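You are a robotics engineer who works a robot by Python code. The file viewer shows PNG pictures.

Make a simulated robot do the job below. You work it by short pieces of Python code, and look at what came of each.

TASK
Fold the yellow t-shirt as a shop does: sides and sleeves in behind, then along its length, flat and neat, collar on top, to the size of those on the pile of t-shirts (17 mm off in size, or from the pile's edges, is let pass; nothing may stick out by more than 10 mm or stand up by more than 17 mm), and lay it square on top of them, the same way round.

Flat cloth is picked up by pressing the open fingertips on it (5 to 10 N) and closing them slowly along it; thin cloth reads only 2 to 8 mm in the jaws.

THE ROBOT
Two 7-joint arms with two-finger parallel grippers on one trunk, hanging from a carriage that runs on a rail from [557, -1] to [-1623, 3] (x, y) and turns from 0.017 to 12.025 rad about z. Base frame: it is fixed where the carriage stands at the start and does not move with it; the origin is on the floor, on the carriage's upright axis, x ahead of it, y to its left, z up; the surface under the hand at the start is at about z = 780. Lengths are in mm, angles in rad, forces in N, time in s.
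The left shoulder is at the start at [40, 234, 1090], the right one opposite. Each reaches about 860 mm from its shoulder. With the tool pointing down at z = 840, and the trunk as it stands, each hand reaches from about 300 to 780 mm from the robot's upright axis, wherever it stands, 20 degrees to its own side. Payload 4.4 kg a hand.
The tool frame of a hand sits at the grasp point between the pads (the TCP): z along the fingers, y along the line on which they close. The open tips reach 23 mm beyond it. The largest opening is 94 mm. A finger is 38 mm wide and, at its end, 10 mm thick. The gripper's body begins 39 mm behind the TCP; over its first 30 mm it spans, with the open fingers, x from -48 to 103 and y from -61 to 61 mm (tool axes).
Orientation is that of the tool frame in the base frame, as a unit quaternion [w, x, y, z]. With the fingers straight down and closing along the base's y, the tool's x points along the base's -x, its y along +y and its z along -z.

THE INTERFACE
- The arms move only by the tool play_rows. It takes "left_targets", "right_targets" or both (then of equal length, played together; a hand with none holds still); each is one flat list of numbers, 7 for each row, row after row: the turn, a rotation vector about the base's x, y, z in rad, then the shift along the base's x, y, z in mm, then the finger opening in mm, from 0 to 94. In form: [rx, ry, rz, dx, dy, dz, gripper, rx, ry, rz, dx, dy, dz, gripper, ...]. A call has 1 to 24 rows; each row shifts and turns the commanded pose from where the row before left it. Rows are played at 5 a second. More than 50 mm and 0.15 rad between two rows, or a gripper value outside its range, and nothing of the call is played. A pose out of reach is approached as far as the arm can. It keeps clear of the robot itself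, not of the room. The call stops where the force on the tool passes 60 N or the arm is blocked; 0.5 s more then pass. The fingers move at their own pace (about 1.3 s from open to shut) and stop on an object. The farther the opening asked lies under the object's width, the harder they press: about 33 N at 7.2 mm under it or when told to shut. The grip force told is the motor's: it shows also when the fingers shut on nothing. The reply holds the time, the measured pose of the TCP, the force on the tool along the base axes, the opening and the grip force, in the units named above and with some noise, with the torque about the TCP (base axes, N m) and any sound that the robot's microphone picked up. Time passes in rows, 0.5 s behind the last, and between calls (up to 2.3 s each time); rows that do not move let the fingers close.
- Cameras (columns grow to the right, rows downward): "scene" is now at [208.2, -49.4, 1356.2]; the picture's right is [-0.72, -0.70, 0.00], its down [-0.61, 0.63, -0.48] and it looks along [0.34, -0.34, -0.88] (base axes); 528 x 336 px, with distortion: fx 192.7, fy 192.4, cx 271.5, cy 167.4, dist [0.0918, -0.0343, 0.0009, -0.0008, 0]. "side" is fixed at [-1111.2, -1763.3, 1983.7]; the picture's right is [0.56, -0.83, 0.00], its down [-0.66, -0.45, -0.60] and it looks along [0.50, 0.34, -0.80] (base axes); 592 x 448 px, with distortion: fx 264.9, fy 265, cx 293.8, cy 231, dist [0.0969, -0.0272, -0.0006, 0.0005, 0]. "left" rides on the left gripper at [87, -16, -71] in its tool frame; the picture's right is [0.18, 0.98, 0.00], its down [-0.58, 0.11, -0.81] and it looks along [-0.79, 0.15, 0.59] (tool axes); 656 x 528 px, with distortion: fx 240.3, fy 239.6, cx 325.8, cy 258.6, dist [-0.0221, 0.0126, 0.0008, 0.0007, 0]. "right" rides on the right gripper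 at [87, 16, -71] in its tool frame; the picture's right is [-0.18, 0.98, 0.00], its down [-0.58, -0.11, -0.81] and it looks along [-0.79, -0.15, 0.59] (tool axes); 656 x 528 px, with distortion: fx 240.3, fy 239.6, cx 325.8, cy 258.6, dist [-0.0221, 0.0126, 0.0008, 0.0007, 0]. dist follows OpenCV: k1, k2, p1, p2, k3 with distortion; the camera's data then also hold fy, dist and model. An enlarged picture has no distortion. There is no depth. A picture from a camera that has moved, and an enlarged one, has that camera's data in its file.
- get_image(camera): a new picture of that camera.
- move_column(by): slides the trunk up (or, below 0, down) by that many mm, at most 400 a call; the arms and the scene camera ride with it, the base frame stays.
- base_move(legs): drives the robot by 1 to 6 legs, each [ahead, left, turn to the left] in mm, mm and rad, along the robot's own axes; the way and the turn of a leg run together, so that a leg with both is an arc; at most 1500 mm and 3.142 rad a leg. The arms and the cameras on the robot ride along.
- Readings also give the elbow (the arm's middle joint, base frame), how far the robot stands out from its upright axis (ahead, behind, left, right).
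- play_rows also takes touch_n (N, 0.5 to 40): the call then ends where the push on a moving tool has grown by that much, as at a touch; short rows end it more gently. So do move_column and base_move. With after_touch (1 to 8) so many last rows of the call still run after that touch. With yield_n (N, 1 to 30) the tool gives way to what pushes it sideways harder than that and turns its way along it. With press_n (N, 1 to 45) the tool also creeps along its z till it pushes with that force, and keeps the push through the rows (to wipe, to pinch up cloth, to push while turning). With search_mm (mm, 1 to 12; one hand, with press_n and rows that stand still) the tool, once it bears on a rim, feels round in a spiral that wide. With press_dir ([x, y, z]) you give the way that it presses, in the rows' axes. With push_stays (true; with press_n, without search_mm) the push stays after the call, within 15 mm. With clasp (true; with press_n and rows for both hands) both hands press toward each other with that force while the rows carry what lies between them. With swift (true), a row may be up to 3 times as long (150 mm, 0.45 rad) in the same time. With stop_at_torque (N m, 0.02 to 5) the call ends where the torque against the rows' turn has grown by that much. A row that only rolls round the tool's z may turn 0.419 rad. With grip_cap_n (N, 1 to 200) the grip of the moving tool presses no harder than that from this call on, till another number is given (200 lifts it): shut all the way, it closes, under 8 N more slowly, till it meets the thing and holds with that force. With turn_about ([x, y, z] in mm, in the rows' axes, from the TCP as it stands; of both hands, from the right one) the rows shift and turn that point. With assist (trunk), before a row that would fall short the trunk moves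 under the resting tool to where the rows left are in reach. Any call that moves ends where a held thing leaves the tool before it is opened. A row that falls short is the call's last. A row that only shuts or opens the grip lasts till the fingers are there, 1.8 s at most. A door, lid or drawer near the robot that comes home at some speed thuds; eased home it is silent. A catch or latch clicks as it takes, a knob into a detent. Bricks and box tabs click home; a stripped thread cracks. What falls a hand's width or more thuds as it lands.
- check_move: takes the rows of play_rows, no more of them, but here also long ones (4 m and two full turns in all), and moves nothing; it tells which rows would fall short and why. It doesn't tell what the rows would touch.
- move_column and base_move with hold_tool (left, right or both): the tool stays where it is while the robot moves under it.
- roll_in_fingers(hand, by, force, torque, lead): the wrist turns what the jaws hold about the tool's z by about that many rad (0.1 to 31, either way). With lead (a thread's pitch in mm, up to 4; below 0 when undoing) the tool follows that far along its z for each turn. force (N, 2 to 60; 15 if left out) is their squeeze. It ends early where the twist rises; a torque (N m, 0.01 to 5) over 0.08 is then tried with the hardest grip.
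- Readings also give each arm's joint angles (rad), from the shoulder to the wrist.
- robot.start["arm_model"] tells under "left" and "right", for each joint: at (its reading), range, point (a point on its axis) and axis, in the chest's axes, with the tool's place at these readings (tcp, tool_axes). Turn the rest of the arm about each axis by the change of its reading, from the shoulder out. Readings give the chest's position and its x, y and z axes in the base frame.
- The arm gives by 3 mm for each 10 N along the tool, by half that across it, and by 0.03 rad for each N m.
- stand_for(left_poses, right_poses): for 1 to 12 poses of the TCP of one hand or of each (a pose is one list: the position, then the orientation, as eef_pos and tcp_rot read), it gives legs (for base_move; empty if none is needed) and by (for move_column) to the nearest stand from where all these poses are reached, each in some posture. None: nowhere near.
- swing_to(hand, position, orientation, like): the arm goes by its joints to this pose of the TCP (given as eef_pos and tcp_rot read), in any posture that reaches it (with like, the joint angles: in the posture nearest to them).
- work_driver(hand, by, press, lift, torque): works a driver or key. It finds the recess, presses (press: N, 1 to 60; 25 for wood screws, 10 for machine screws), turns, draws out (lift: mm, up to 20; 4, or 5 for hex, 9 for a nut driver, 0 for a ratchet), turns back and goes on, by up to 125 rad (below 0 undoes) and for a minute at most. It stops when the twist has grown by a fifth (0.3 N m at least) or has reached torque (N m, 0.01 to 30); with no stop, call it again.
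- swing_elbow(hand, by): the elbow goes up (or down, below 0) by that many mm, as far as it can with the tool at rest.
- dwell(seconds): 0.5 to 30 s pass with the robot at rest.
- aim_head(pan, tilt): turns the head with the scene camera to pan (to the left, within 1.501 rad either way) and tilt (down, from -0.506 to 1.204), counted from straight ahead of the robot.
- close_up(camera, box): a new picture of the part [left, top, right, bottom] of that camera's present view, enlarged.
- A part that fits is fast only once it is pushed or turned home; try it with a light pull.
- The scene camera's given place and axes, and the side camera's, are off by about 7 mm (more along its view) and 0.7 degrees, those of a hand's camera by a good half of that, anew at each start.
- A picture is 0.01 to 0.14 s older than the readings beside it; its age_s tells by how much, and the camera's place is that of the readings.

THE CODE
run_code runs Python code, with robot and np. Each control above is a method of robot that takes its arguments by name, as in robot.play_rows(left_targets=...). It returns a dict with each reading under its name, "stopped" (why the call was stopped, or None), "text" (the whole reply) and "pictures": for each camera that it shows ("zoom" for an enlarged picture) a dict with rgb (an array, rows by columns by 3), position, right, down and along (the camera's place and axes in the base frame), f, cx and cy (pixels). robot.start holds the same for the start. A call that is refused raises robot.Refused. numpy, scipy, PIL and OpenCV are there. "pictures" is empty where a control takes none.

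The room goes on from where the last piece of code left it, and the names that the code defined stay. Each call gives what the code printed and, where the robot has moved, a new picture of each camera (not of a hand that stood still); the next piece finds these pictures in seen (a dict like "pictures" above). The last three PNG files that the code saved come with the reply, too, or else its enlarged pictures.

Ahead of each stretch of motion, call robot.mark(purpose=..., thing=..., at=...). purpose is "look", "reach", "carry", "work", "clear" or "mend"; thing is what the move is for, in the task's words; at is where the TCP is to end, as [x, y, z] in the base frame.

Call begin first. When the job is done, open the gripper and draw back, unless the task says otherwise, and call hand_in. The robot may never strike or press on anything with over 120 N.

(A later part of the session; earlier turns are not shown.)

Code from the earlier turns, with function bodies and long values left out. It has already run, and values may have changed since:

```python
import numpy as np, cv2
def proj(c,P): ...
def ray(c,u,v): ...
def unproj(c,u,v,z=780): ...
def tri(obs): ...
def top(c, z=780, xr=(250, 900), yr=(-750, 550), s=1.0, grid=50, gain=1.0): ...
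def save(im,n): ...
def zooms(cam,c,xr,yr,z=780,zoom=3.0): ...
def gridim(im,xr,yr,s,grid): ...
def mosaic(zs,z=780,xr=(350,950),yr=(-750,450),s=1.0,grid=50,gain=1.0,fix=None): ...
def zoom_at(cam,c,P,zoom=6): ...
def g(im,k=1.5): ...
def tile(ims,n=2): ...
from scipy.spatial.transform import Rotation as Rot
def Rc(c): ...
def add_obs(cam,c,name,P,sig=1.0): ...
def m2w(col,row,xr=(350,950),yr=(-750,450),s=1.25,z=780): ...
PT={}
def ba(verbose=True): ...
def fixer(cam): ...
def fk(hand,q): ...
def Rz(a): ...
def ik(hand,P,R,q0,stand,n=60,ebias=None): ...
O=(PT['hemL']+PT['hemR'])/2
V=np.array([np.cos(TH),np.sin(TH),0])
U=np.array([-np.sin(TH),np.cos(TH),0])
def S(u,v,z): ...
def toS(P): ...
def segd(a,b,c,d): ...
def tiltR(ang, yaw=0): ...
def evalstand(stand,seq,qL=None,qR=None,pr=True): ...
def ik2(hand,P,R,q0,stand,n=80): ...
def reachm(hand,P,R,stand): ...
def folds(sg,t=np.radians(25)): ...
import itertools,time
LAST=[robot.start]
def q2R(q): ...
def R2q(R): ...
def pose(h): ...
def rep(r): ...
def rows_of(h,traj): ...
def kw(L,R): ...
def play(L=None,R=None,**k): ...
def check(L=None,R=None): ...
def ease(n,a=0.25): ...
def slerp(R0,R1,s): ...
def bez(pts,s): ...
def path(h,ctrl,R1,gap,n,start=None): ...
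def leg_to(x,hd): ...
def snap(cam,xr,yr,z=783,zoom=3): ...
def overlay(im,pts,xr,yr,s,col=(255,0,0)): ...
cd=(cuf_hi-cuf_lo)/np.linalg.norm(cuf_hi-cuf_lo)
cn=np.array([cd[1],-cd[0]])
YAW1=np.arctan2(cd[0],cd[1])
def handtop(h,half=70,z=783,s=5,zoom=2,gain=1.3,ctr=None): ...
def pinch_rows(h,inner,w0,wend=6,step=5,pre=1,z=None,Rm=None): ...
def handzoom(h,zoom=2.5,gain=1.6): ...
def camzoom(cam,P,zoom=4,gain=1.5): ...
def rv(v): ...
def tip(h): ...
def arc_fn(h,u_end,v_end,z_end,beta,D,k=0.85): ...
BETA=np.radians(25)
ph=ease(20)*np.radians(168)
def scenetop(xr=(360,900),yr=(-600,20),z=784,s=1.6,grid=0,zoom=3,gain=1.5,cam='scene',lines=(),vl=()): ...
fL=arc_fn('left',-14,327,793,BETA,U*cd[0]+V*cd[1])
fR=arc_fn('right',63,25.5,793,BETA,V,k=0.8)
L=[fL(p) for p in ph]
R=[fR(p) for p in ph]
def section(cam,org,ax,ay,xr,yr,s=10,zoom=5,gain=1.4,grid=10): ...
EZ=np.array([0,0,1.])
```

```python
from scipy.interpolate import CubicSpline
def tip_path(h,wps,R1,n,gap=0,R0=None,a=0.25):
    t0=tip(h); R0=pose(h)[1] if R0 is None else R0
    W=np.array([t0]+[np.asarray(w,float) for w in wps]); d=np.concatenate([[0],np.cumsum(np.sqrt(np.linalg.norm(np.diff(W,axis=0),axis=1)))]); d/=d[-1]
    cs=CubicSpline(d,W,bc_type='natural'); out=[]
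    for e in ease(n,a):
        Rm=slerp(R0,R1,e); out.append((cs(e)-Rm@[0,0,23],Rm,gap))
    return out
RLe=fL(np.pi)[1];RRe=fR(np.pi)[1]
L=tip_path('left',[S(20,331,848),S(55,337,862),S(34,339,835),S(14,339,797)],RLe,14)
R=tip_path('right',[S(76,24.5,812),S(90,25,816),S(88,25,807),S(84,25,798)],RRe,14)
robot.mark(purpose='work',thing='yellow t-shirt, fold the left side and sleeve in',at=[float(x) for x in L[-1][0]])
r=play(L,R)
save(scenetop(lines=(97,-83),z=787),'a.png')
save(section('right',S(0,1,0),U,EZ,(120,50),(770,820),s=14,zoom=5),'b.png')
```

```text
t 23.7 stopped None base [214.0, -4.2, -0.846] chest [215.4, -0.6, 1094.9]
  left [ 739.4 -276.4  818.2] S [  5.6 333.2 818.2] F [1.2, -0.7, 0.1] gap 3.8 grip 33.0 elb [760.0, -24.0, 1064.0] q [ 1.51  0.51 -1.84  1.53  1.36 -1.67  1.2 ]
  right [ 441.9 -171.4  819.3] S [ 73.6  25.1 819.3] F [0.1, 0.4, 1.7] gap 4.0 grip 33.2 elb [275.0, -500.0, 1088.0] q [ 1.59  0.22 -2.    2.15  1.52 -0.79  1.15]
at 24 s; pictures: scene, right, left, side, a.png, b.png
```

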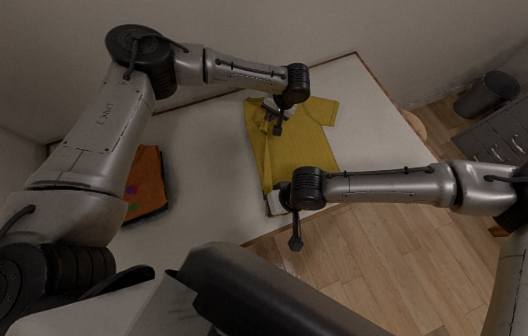

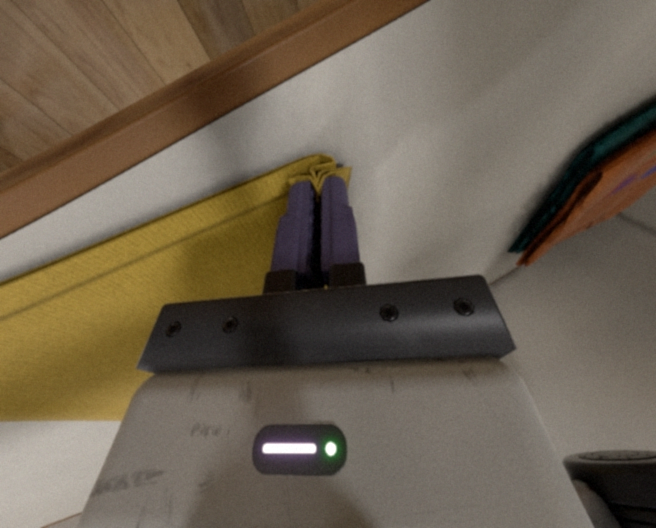

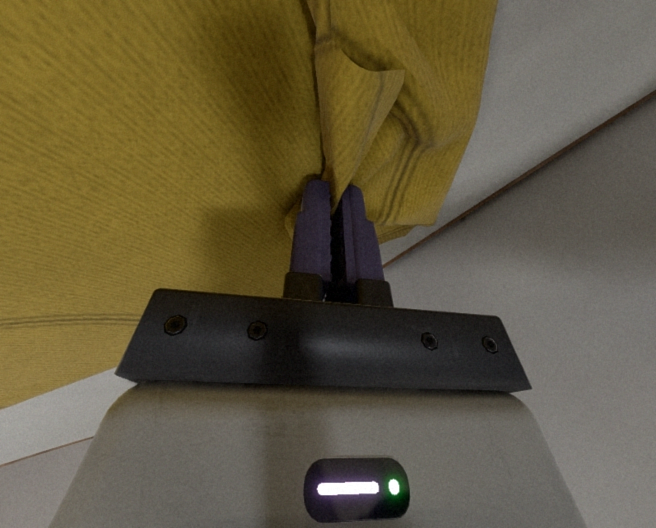

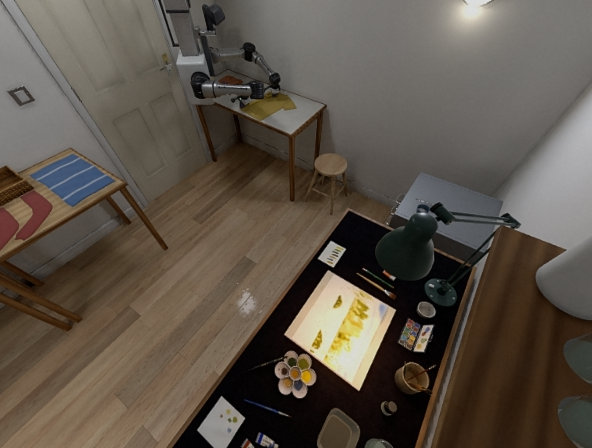

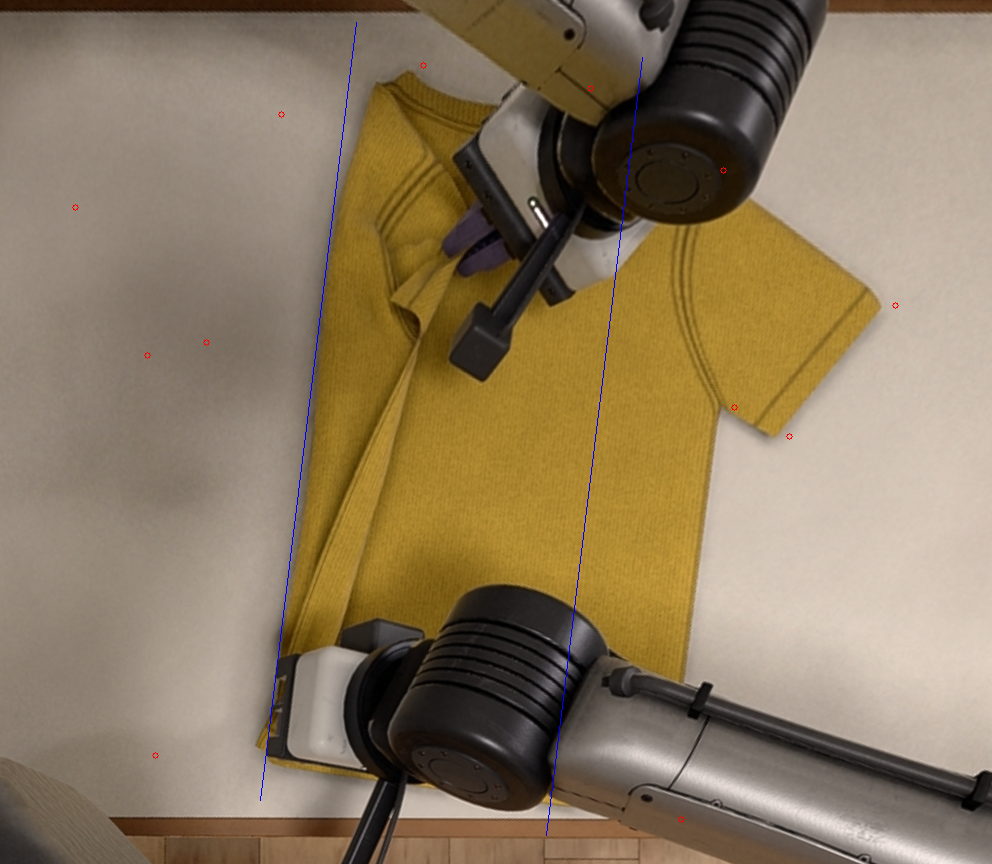

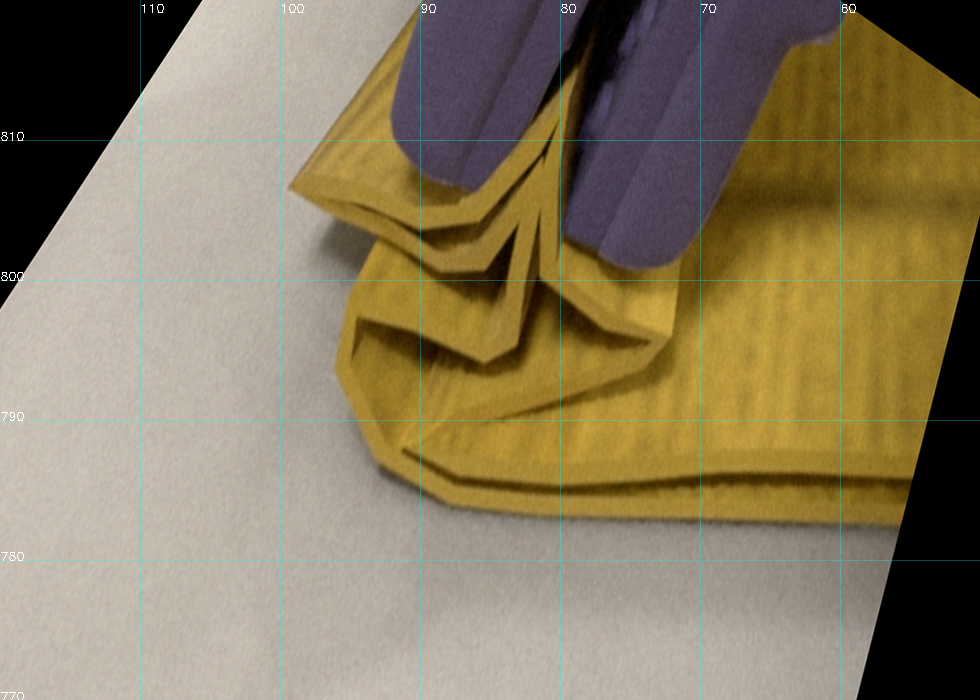

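```python
def arcL(ph,r,k):
    Rm=fL(ph)[1]; T=S(98+r*np.cos(ph),339,782+k*r*np.sin(ph)+15*ph/np.pi); return (T-Rm@[0,0,23],Rm,0)
p0=np.radians(55)
back=[arcL(np.pi+(p0-np.pi)*e,84+8*e,0.8+0.15*e) for e in ease(11,0.2)]
fw=[arcL(p0+(np.pi-p0)*e,92-6*min(1,2*e),0.95-0.12*min(1,2*e)) for e in ease(13,0.25)]
L=back+fw
pR,RR,_=pose('right')
R=[(pR+(U*6+EZ*9)*np.sin(np.pi*(i+1)/24)-U*2*(i+1)/24,RR,0) for i in range(24)]
check(L,R)
robot.mark(purpose='mend',thing='yellow t-shirt, left shoulder fold',at=[float(x) for x in L[-1][0]])
r=play(L,R)
save(scenetop(lines=(100,-80),z=787),'a.png')
save(section('right',S(0,1,0),U,EZ,(120,50),(770,820),s=14,zoom=5),'b.png')
```

```text
left_targets 24 max step 21.4 0.13
right_targets 24 max step 1.5 0.0
every row is in reach
t 29.0 stopped None base [214.0, -4.2, -0.846] chest [215.5, -0.4, 1096.3]
  left [ 740.2 -277.6  818.1] S [  4.5 334.1 818.1] F [0.5, -1.3, 0.3] gap 3.6 grip 32.3 elb [760.0, -24.0, 1064.0] q [ 1.5   0.51 -1.84  1.52  1.36 -1.67  1.2 ]
  right [ 442.  -172.   818.9] S [ 73.   25.3 818.9] F [0.6, -1.1, 1.0] gap 4.0 grip 32.6 elb [275.0, -500.0, 1090.0] q [ 1.59  0.22 -2.01  2.15  1.51 -0.78  1.15]
at 29 s; pictures: scene, side, a.png, b.png
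```

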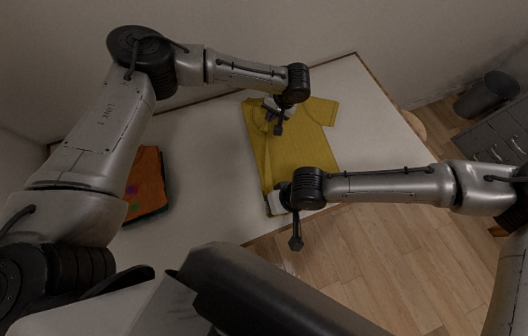

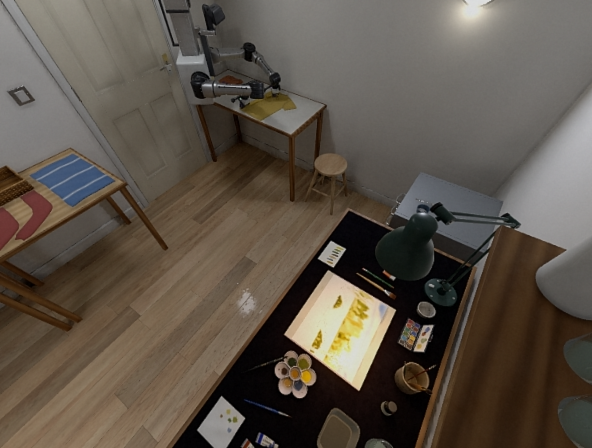

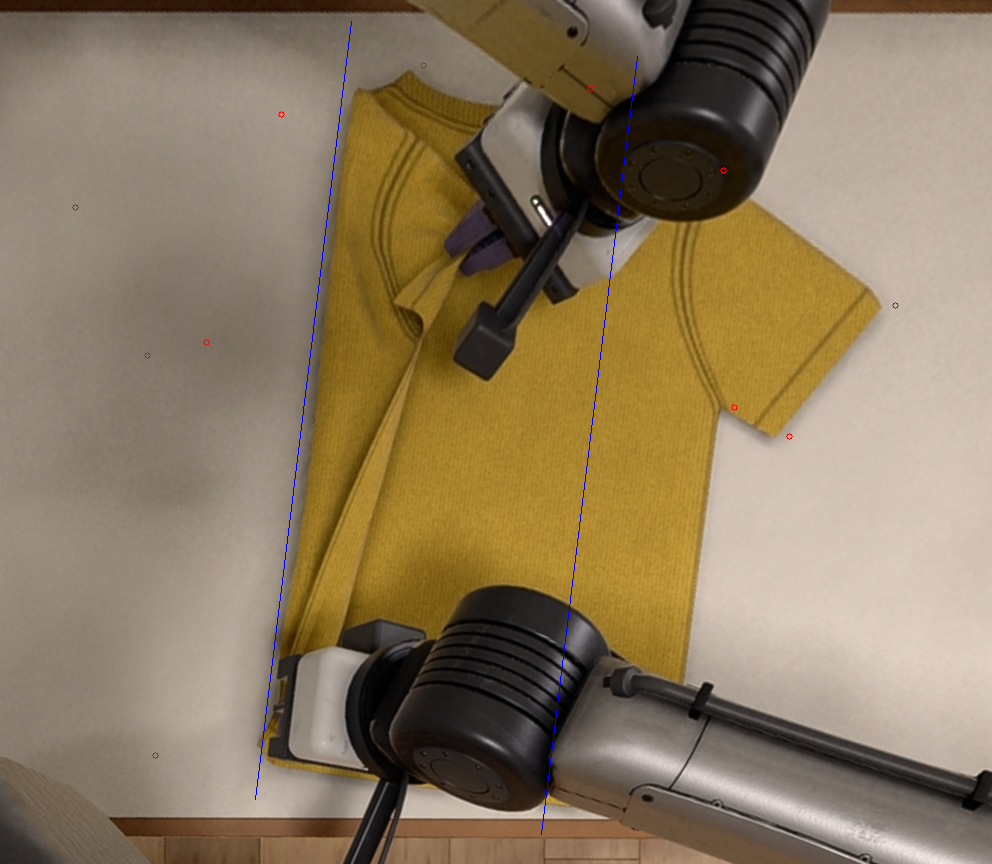

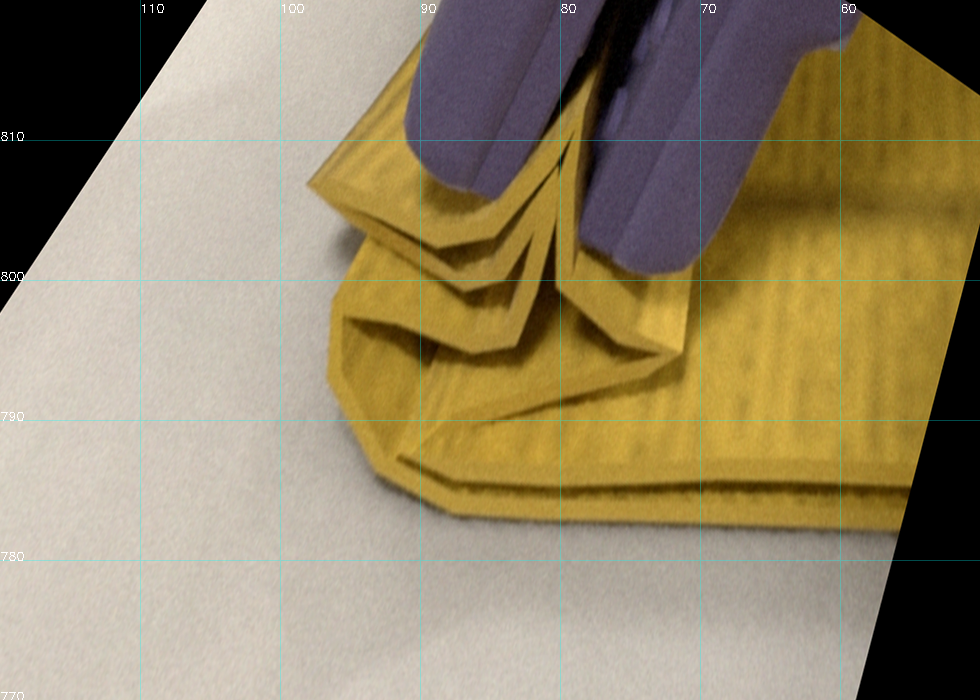

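```python
RLv=tiltR(0,-YAW1);RRv=tiltR(0)
def open_rows(h,R1,dP,gaps):
    t0=tip(h);R0=pose(h)[1];n=len(gaps);out=[]
    for i,gp in enumerate(gaps):
        e=(i+1)/n;Rm=slerp(R0,R1,e);out.append((t0+np.asarray(dP)*e-Rm@[0,0,23],Rm,gp))
    return out
gs=[20,40,60,70,70]
L=open_rows('left',RLv,EZ*1,gs);R=open_rows('right',RRv,EZ*0,gs)
robot.mark(purpose='clear',thing='yellow t-shirt, let go of the left side',at=[float(x) for x in L[-1][0]])
r=play(L,R)
save(scenetop(lines=(100,-80),z=787),'a.png')
save(section('right',S(0,1,0),U,EZ,(120,20),(770,820),s=11,zoom=3.5),'b.png')
save(tile([handzoom('left',1.7),handzoom('right',1.7)]),'c.png')
```

```text
t 30.4 stopped None base [214.0, -4.2, -0.846] chest [215.4, -0.5, 1098.4]
  left [ 746.6 -270.8  821.6] S [ 12.  339.6 821.6] F [0.9, 0.2, 0.1] gap 70.0 grip 0.0 elb [781.0, 46.0, 1051.0] q [ 1.43  0.7  -1.68  1.62  1.45 -1.38  1.08]
  right [ 443.6 -162.1  820.8] S [ 83.   25.7 820.8] F [-0.2, 0.1, 1.9] gap 69.7 grip 0.1 elb [349.0, -432.0, 1142.0] q [ 1.73 -0.05 -2.06  2.14  1.43 -1.07  1.47]
at 31 s; pictures: scene, right, left, side, a.png, b.png, c.png
```

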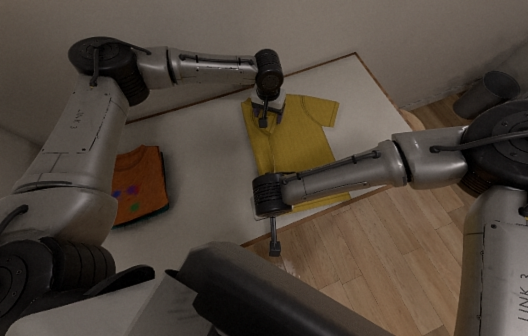

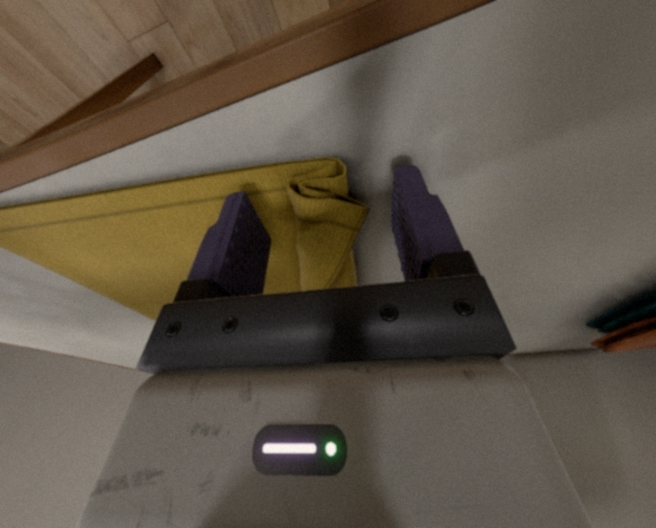

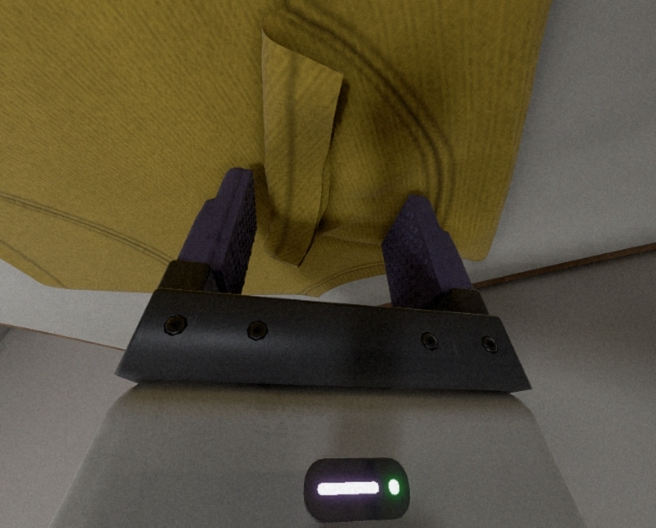

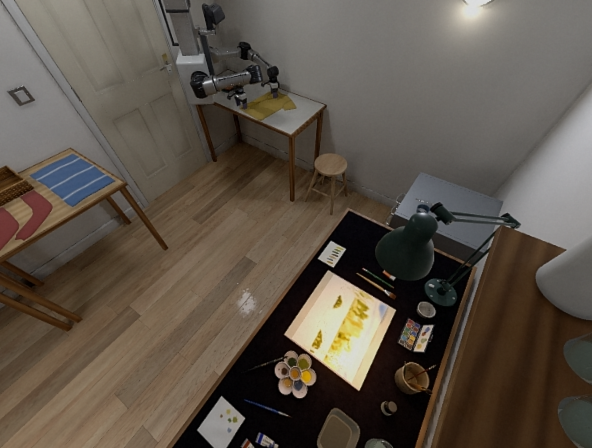

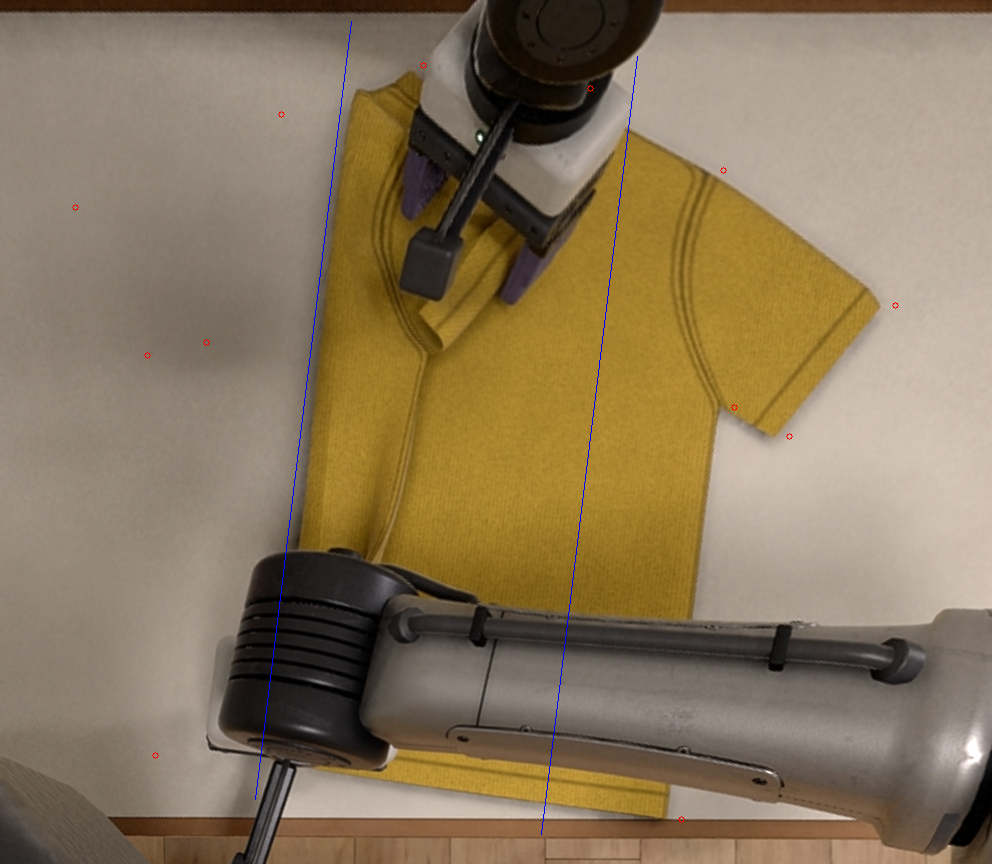

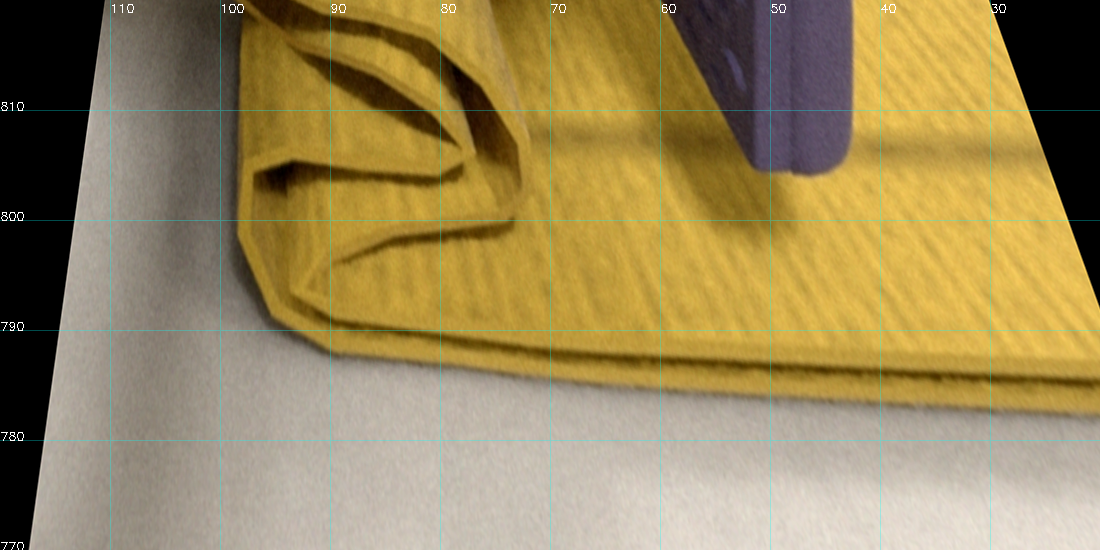

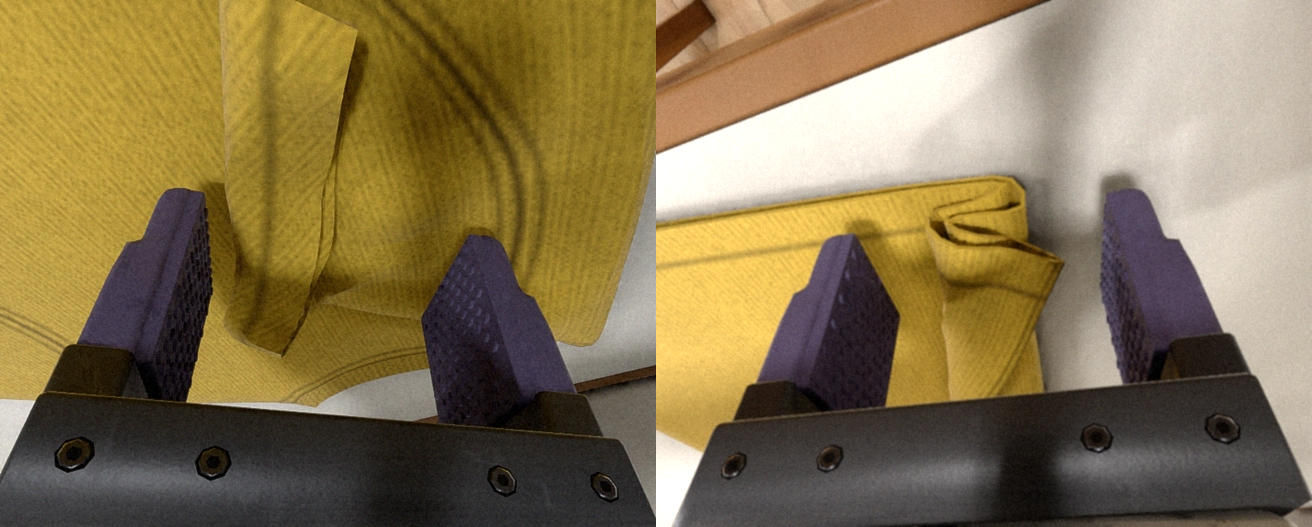

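```python
def cam(k): return fixer(k)(robot.get_image(camera=k)['pictures'][k])
cl,cr,cs_=cam('left'),cam('right'),cam('scene')
def trir(rays):
    A=np.zeros((3,3));b=np.zeros(3)
    for p,r in rays:
        r=r/np.linalg.norm(r);M=np.eye(3)-np.outer(r,r);A+=M;b+=M@p
    P=np.linalg.solve(A,b);return P,[round(float(np.linalg.norm(np.cross(P-p,r/np.linalg.norm(r)))),1) for p,r in rays]
for n,(a,b) in dict(cuffcorner=((343,75),(420,313)),apex=((263,30),(443,350))).items():
    P,e=trir([(cl['position'],ray(cl,*a)),(cs_['position'],m2w(*b,xr=(360,900),yr=(-600,20),s=1.6,z=787)-cs_['position'])]);print(n,toS(P).round(1),e)
for z in(790,795,800,805):
    print(z,'cuff edge',[toS(unproj(cl,*p,z)).round()[:2] for p in((343,75),(329,175),(320,222),(299,266),(266,170))],'hem tail',[toS(unproj(cr,*p,z)).round()[:2] for p in((367,211),(345,262),(289,182),(346,176))])
print(toS(tip('left')),toS(tip('right')))
save(tile([camzoom('side',S(60,30,790),6,1.4),camzoom('side',S(0,300,790),6,1.4)]),'a.png')
```

```text
cuffcorner [ 37.8 280.4 809.6] [0.2, 0.2]
apex [ 20.4 265.  800.8] [0.5, 0.5]
790 cuff edge [array([ 37., 286.]), array([ 18., 321.]), array([  1., 348.]), array([-31., 383.]), array([ -8., 307.])] hem tail [array([107.,  38.]), array([88., 87.]), array([68., 10.]), array([98., 12.])]
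795 cuff edge [array([ 37., 285.]), array([ 19., 318.]), array([  3., 343.]), array([-27., 377.]), array([ -6., 305.])] hem tail [array([107.,  33.]), array([89., 80.]), array([70.,  7.]), array([98.,  9.])]
800 cuff edge [array([ 38., 283.]), array([ 20., 315.]), array([  5., 339.]), array([-24., 370.]), array([ -3., 302.])] hem tail [array([106.,  29.]), array([89., 73.]), array([72.,  3.]), array([98.,  5.])]
805 cuff edge [array([ 38., 282.]), array([ 21., 312.]), array([  7., 334.]), array([-20., 364.]), array([ -1., 300.])] hem tail [array([106.,  24.]), array([90., 66.]), array([73., -0.]), array([98.,  2.])]
[ 12.15117297 339.57668961 798.60059766] [ 83.0078518   25.70285467 797.800046  ]
at 31 s; pictures: a.png
```

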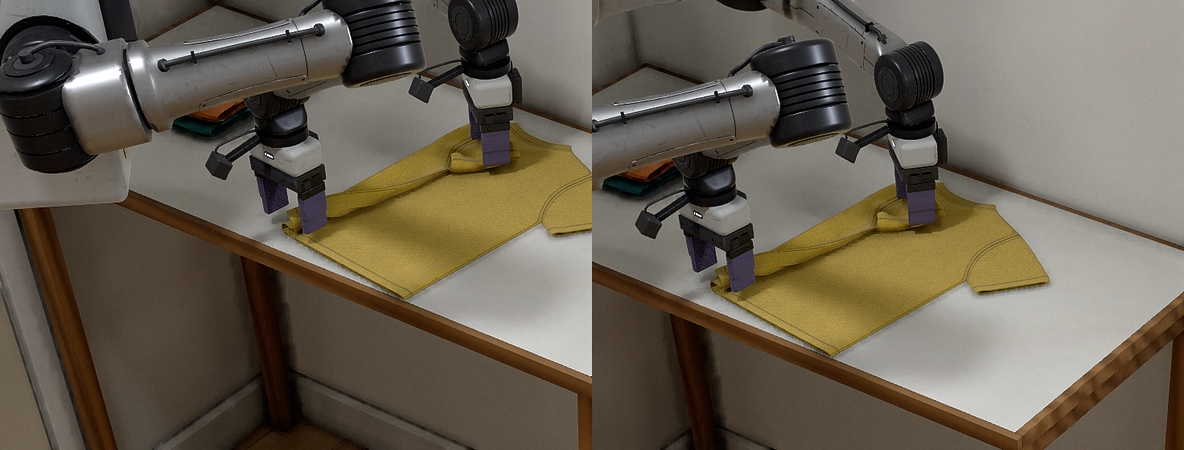

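```python
n2=U*cn[0]-V*cn[1]; d2=-U*cd[0]+V*cd[1]
tL=tip('left');tL[2]=0;tR=tip('right');tR[2]=0
L=tip_path('left',[tL-n2*s_-d2*d_+EZ*z for s_,d_,z in((36,9,794),(55,10,798),(75,10,800),(98,10,799),(115,10,825))],RLv,13,gap=70,a=0.15)
R=tip_path('right',[tR-U*s_+V*d_+EZ*z for s_,d_,z in((12,1,797),(33,3,802),(58,3,801),(84,3,799),(100,3,825))],RRv,13,gap=70,a=0.15)
robot.mark(purpose='work',thing='yellow t-shirt, smooth the left cuff and hem corner flat',at=[float(x) for x in L[-1][0]])
r=play(L,R)
save(scenetop(lines=(100,-80),z=787),'a.png')
save(tile([handzoom('left',1.3),handzoom('right',1.3),camzoom('side',S(0,220,790),6,1.4)]),'c.png')
```

```text
t 33.8 stopped None base [214.0, -4.2, -0.846] chest [215.6, -0.5, 1090.6]
  left [ 665.3 -352.4  848.5] S [-78.9 268.9 848.5] F [0.2, 0.2, -0.4] gap 70.0 grip 0.0 elb [752.0, -40.0, 1053.0] q [ 1.47  0.46 -1.65  1.55  1.48 -1.44  1.24]
  right [ 434.  -261.8  848.5] S [-17.1  28.3 848.5] F [-0.6, -1.2, 1.3] gap 69.7 grip 0.1 elb [269.0, -493.0, 1172.0] q [ 1.83  0.22 -2.08  2.17  1.54 -1.06  1.18]
at 34 s; pictures: scene, right, left, side, a.png, c.png
```

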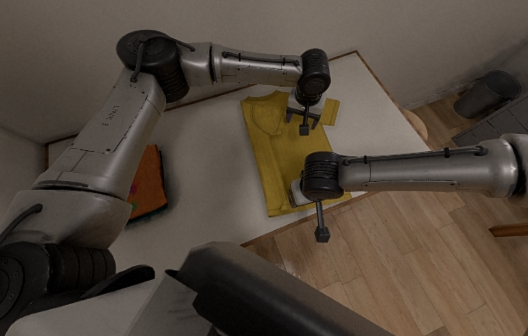

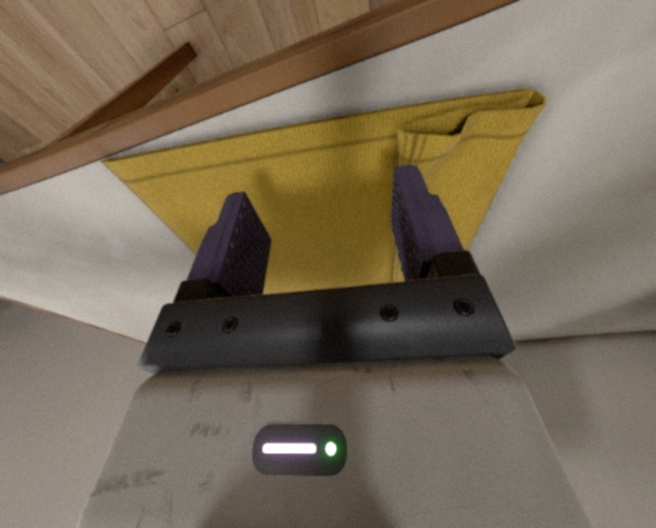

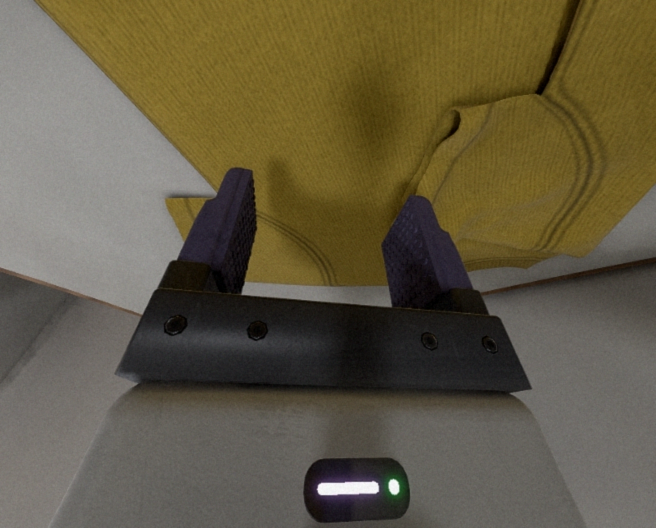

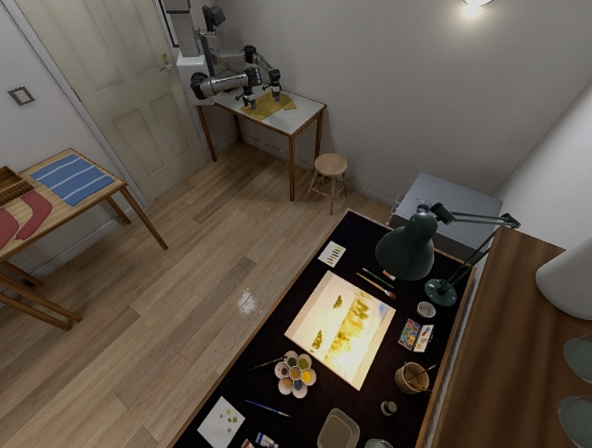

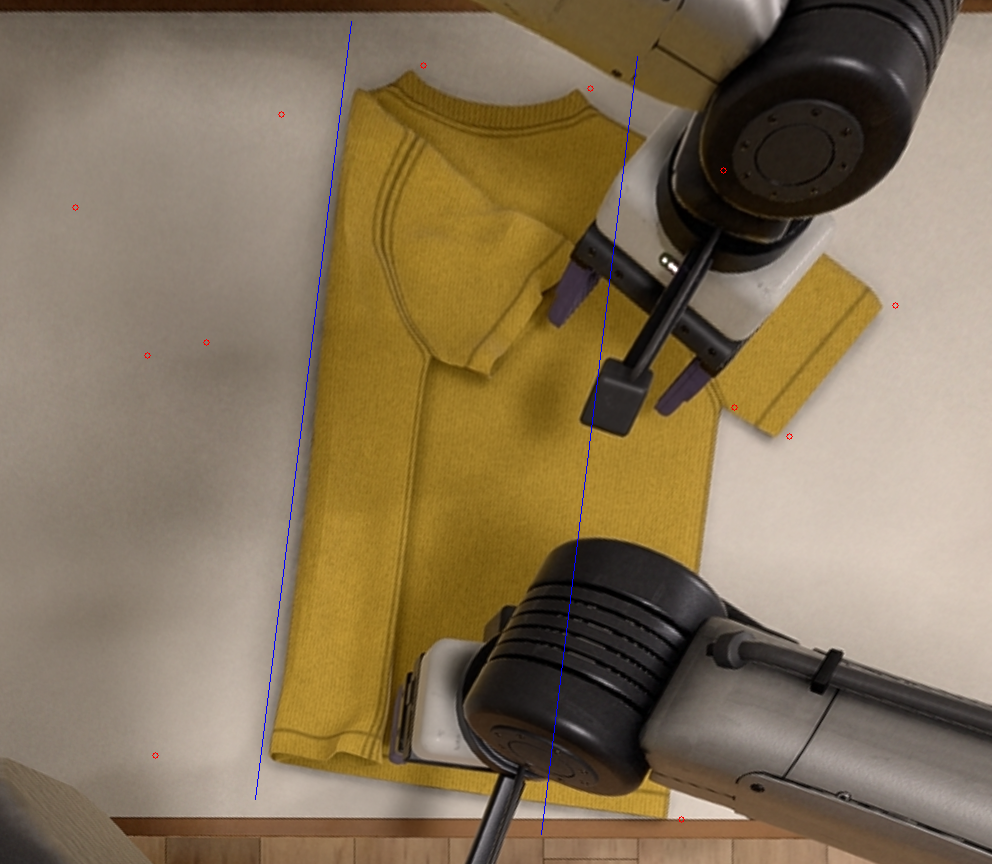

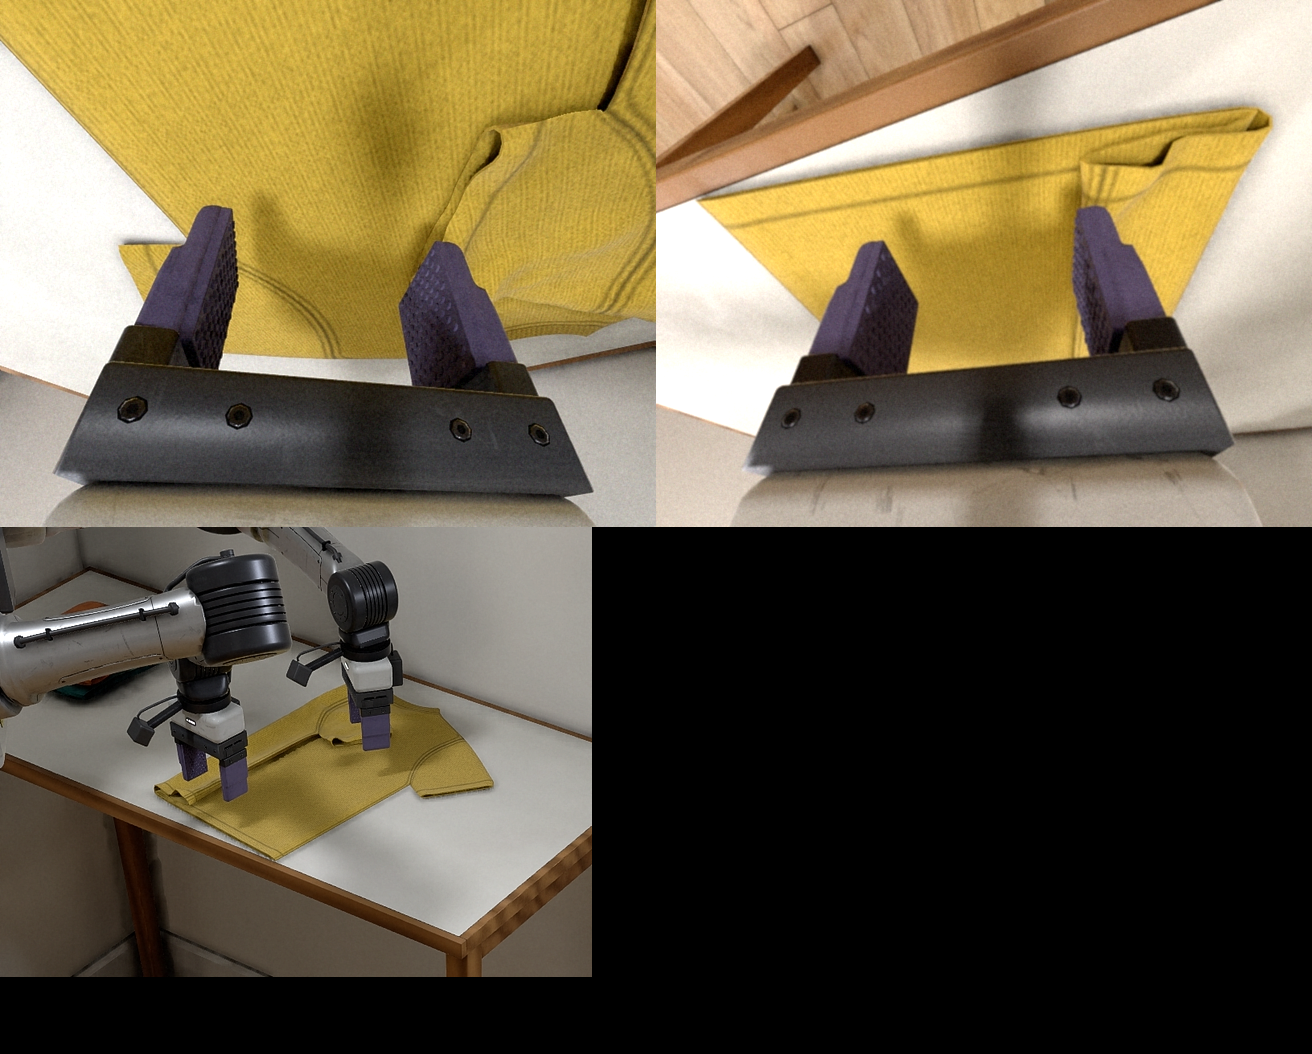

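```python
def stop_(xr,yr,z=787,s=2.0,zoom=4,gain=1.5,cam_='scene',grid=20,zs=None):
    # top view in shirt axes: up=+v (xr), left=+u (yr)
    if zs is None:
        cs=np.array([S(u,v,0) for u in yr for v in xr]); c,zs=snap(cam_,(cs[:,0].min(),cs[:,0].max()),(cs[:,1].min(),cs[:,1].max()),z,zoom)
    M=np.stack([V,U,EZ]); f0=fixer(cam_)
    def f(c):
        c=f0(c); c['position']=M@(c['position']-O)
        for k in('right','down','along'): c[k]=M@c[k]
        return c
    return mosaic(zs,z=z,xr=xr,yr=yr,s=s,grid=grid,gain=gain,fix=f)
save(stop_((-20,470),(-280,120),s=2.2),'a.png')
qL=LAST[-1]['left_joint angles'];qR=LAST[-1]['right_joint angles']
seq=[(76,0,808),(-20,-5,920),(-90,-12,930),(-170,-20,890),(-238,-25,820)]
for x0,h in itertools.product((240,270,300,330),(-1.15,-1.25,-1.35,-1.45)):
    st=(x0,h,1090);m=9;e=0;rm=0;ex=0
    for u,t,z in seq:
        for hand,v,q0 in(('left',372,qL),('right',28,qR)):
            P=S(u,v,z);Rm=tiltR(np.radians(t));q,er,pts,mm=ik2(hand,P,Rm,q0,st,50);m=min(m,mm);e=max(e,er);rm=max(rm,reachm(hand,P,Rm,st));ex=max(ex,pts[3][0])
    print(st,'margin',round(m,2),'err',round(e),'reach',round(rm),'elbow x',round(ex))
```

```text
(240, -1.15, 1090) margin 0.24 err 14 reach 714 elbow x 843
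(240, -1.25, 1090) margin 0.22 err 0 reach 692 elbow x 849
(240, -1.35, 1090) margin 0.17 err 0 reach 669 elbow x 853
(240, -1.45, 1090) margin 0.11 err 0 reach 648 elbow x 853
(270, -1.15, 1090) margin 0.13 err 1 reach 704 elbow x 874
(270, -1.25, 1090) margin 0.26 err 0 reach 681 elbow x 878
(270, -1.35, 1090) margin 0.22 err 0 reach 658 elbow x 882
(270, -1.45, 1090) margin 0.17 err 0 reach 636 elbow x 883
(300, -1.15, 1090) margin 0.26 err 0 reach 694 elbow x 904
(300, -1.25, 1090) margin 0.28 err 0 reach 671 elbow x 908
(300, -1.35, 1090) margin 0.25 err 0 reach 648 elbow x 911
(300, -1.45, 1090) margin 0.2 err 0 reach 626 elbow x 913
(330, -1.15, 1090) margin 0.17 err 0 reach 686 elbow x 934
(330, -1.25, 1090) margin 0.23 err 0 reach 662 elbow x 939
(330, -1.35, 1090) margin 0.18 err 0 reach 639 elbow x 940
(330, -1.45, 1090) margin 0.13 err 0 reach 617 elbow x 942
at 34 s; pictures: a.png
```

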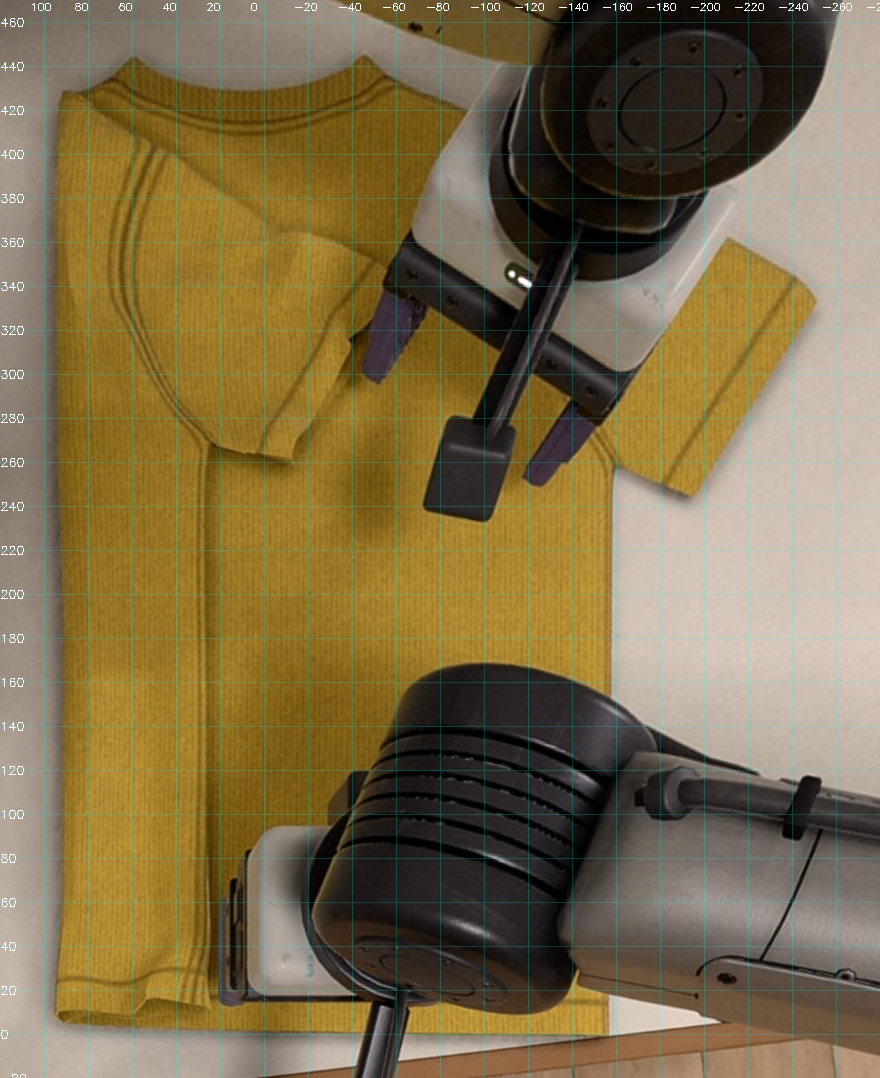

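```python
W2=38; R2=tiltR(np.radians(5))
L=tip_path('left',[S(0,325,832),S(77,372,803)],R2,9,gap=W2)
R=tip_path('right',[S(35,32,826),S(77,35,803)],R2,9,gap=W2)
robot.mark(purpose='reach',thing='yellow t-shirt, folded left edge at shoulder and hem',at=[float(x) for x in L[-1][0]])
r=play(L,R)
r=rep(robot.base_move(legs=[leg_to(218,-1.27)],hold_tool='both'))
def handtop2(h,half=60,z=787,s=5,zoom=2,gain=1.3):
    p,Rm,gp=pose(h); t=toS(tip(h)); xr=(round(t[1]-half),round(t[1]+half));yr=(round(t[0]-half),round(t[0]+half))
    im=stop_(xr,yr,z=z,s=s,zoom=zoom,gain=gain,cam_=h,grid=10)
    for sg in(1,-1):
        q=[toS(p+Rm@[a,sg*(gp/2+b),23]) for a,b in((-19,0),(19,0),(19,10),(-19,10))]
        cv2.polylines(im,[np.array([[(yr[1]-P[0])*s,(xr[1]-P[1])*s] for P in q]).astype(np.int32)],True,(255,0,0),1)
    return im
save(tile([handtop2('left'),handtop2('right')]),'a.png')
save(stop_((-20,470),(-280,120),s=2.0),'b.png')
```

```text
t 36.0 stopped None base [214.0, -4.2, -0.846] chest [215.5, -0.3, 1090.6]
  left [ 787.2 -207.3  825. ] S [ 80.  372.2 825. ] F [0.5, -1.2, 0.1] gap 38.2 grip 0.0 elb [790.0, 128.0, 1044.0] q [ 1.39  0.92 -1.61  1.74  1.43 -1.32  1.54]
  right [ 452.8 -167.1  825.4] S [ 79.2  35.4 825.4] F [-1.8, -0.7, 2.0] gap 37.6 grip 0.0 elb [357.0, -418.0, 1152.0] q [ 1.78 -0.09 -2.05  2.11  1.48 -1.13  1.46]
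t 40.0 stopped None base [220.1, -4.9, -1.263] chest [219.8, 0.0, 1092.0]
  left [ 786.8 -207.6  825.6] S [ 79.6 371.8 825.6] F [0.0, -0.9, -1.0] gap 38.2 grip 0.0 elb [821.0, 117.0, 1082.0] q [ 1.29  1.57 -1.61  2.06  1.4  -1.2   1.66]
  right [ 452.6 -166.9  825.5] S [ 79.3  35.2 825.5] F [-1.1, 1.8, 0.1] gap 37.6 grip 0.1 elb [268.0, -376.0, 1138.0] q [ 1.74 -0.39 -1.96  1.9   1.54 -1.17  1.13]
at 40 s; pictures: scene, right, left, side, a.png, b.png
```

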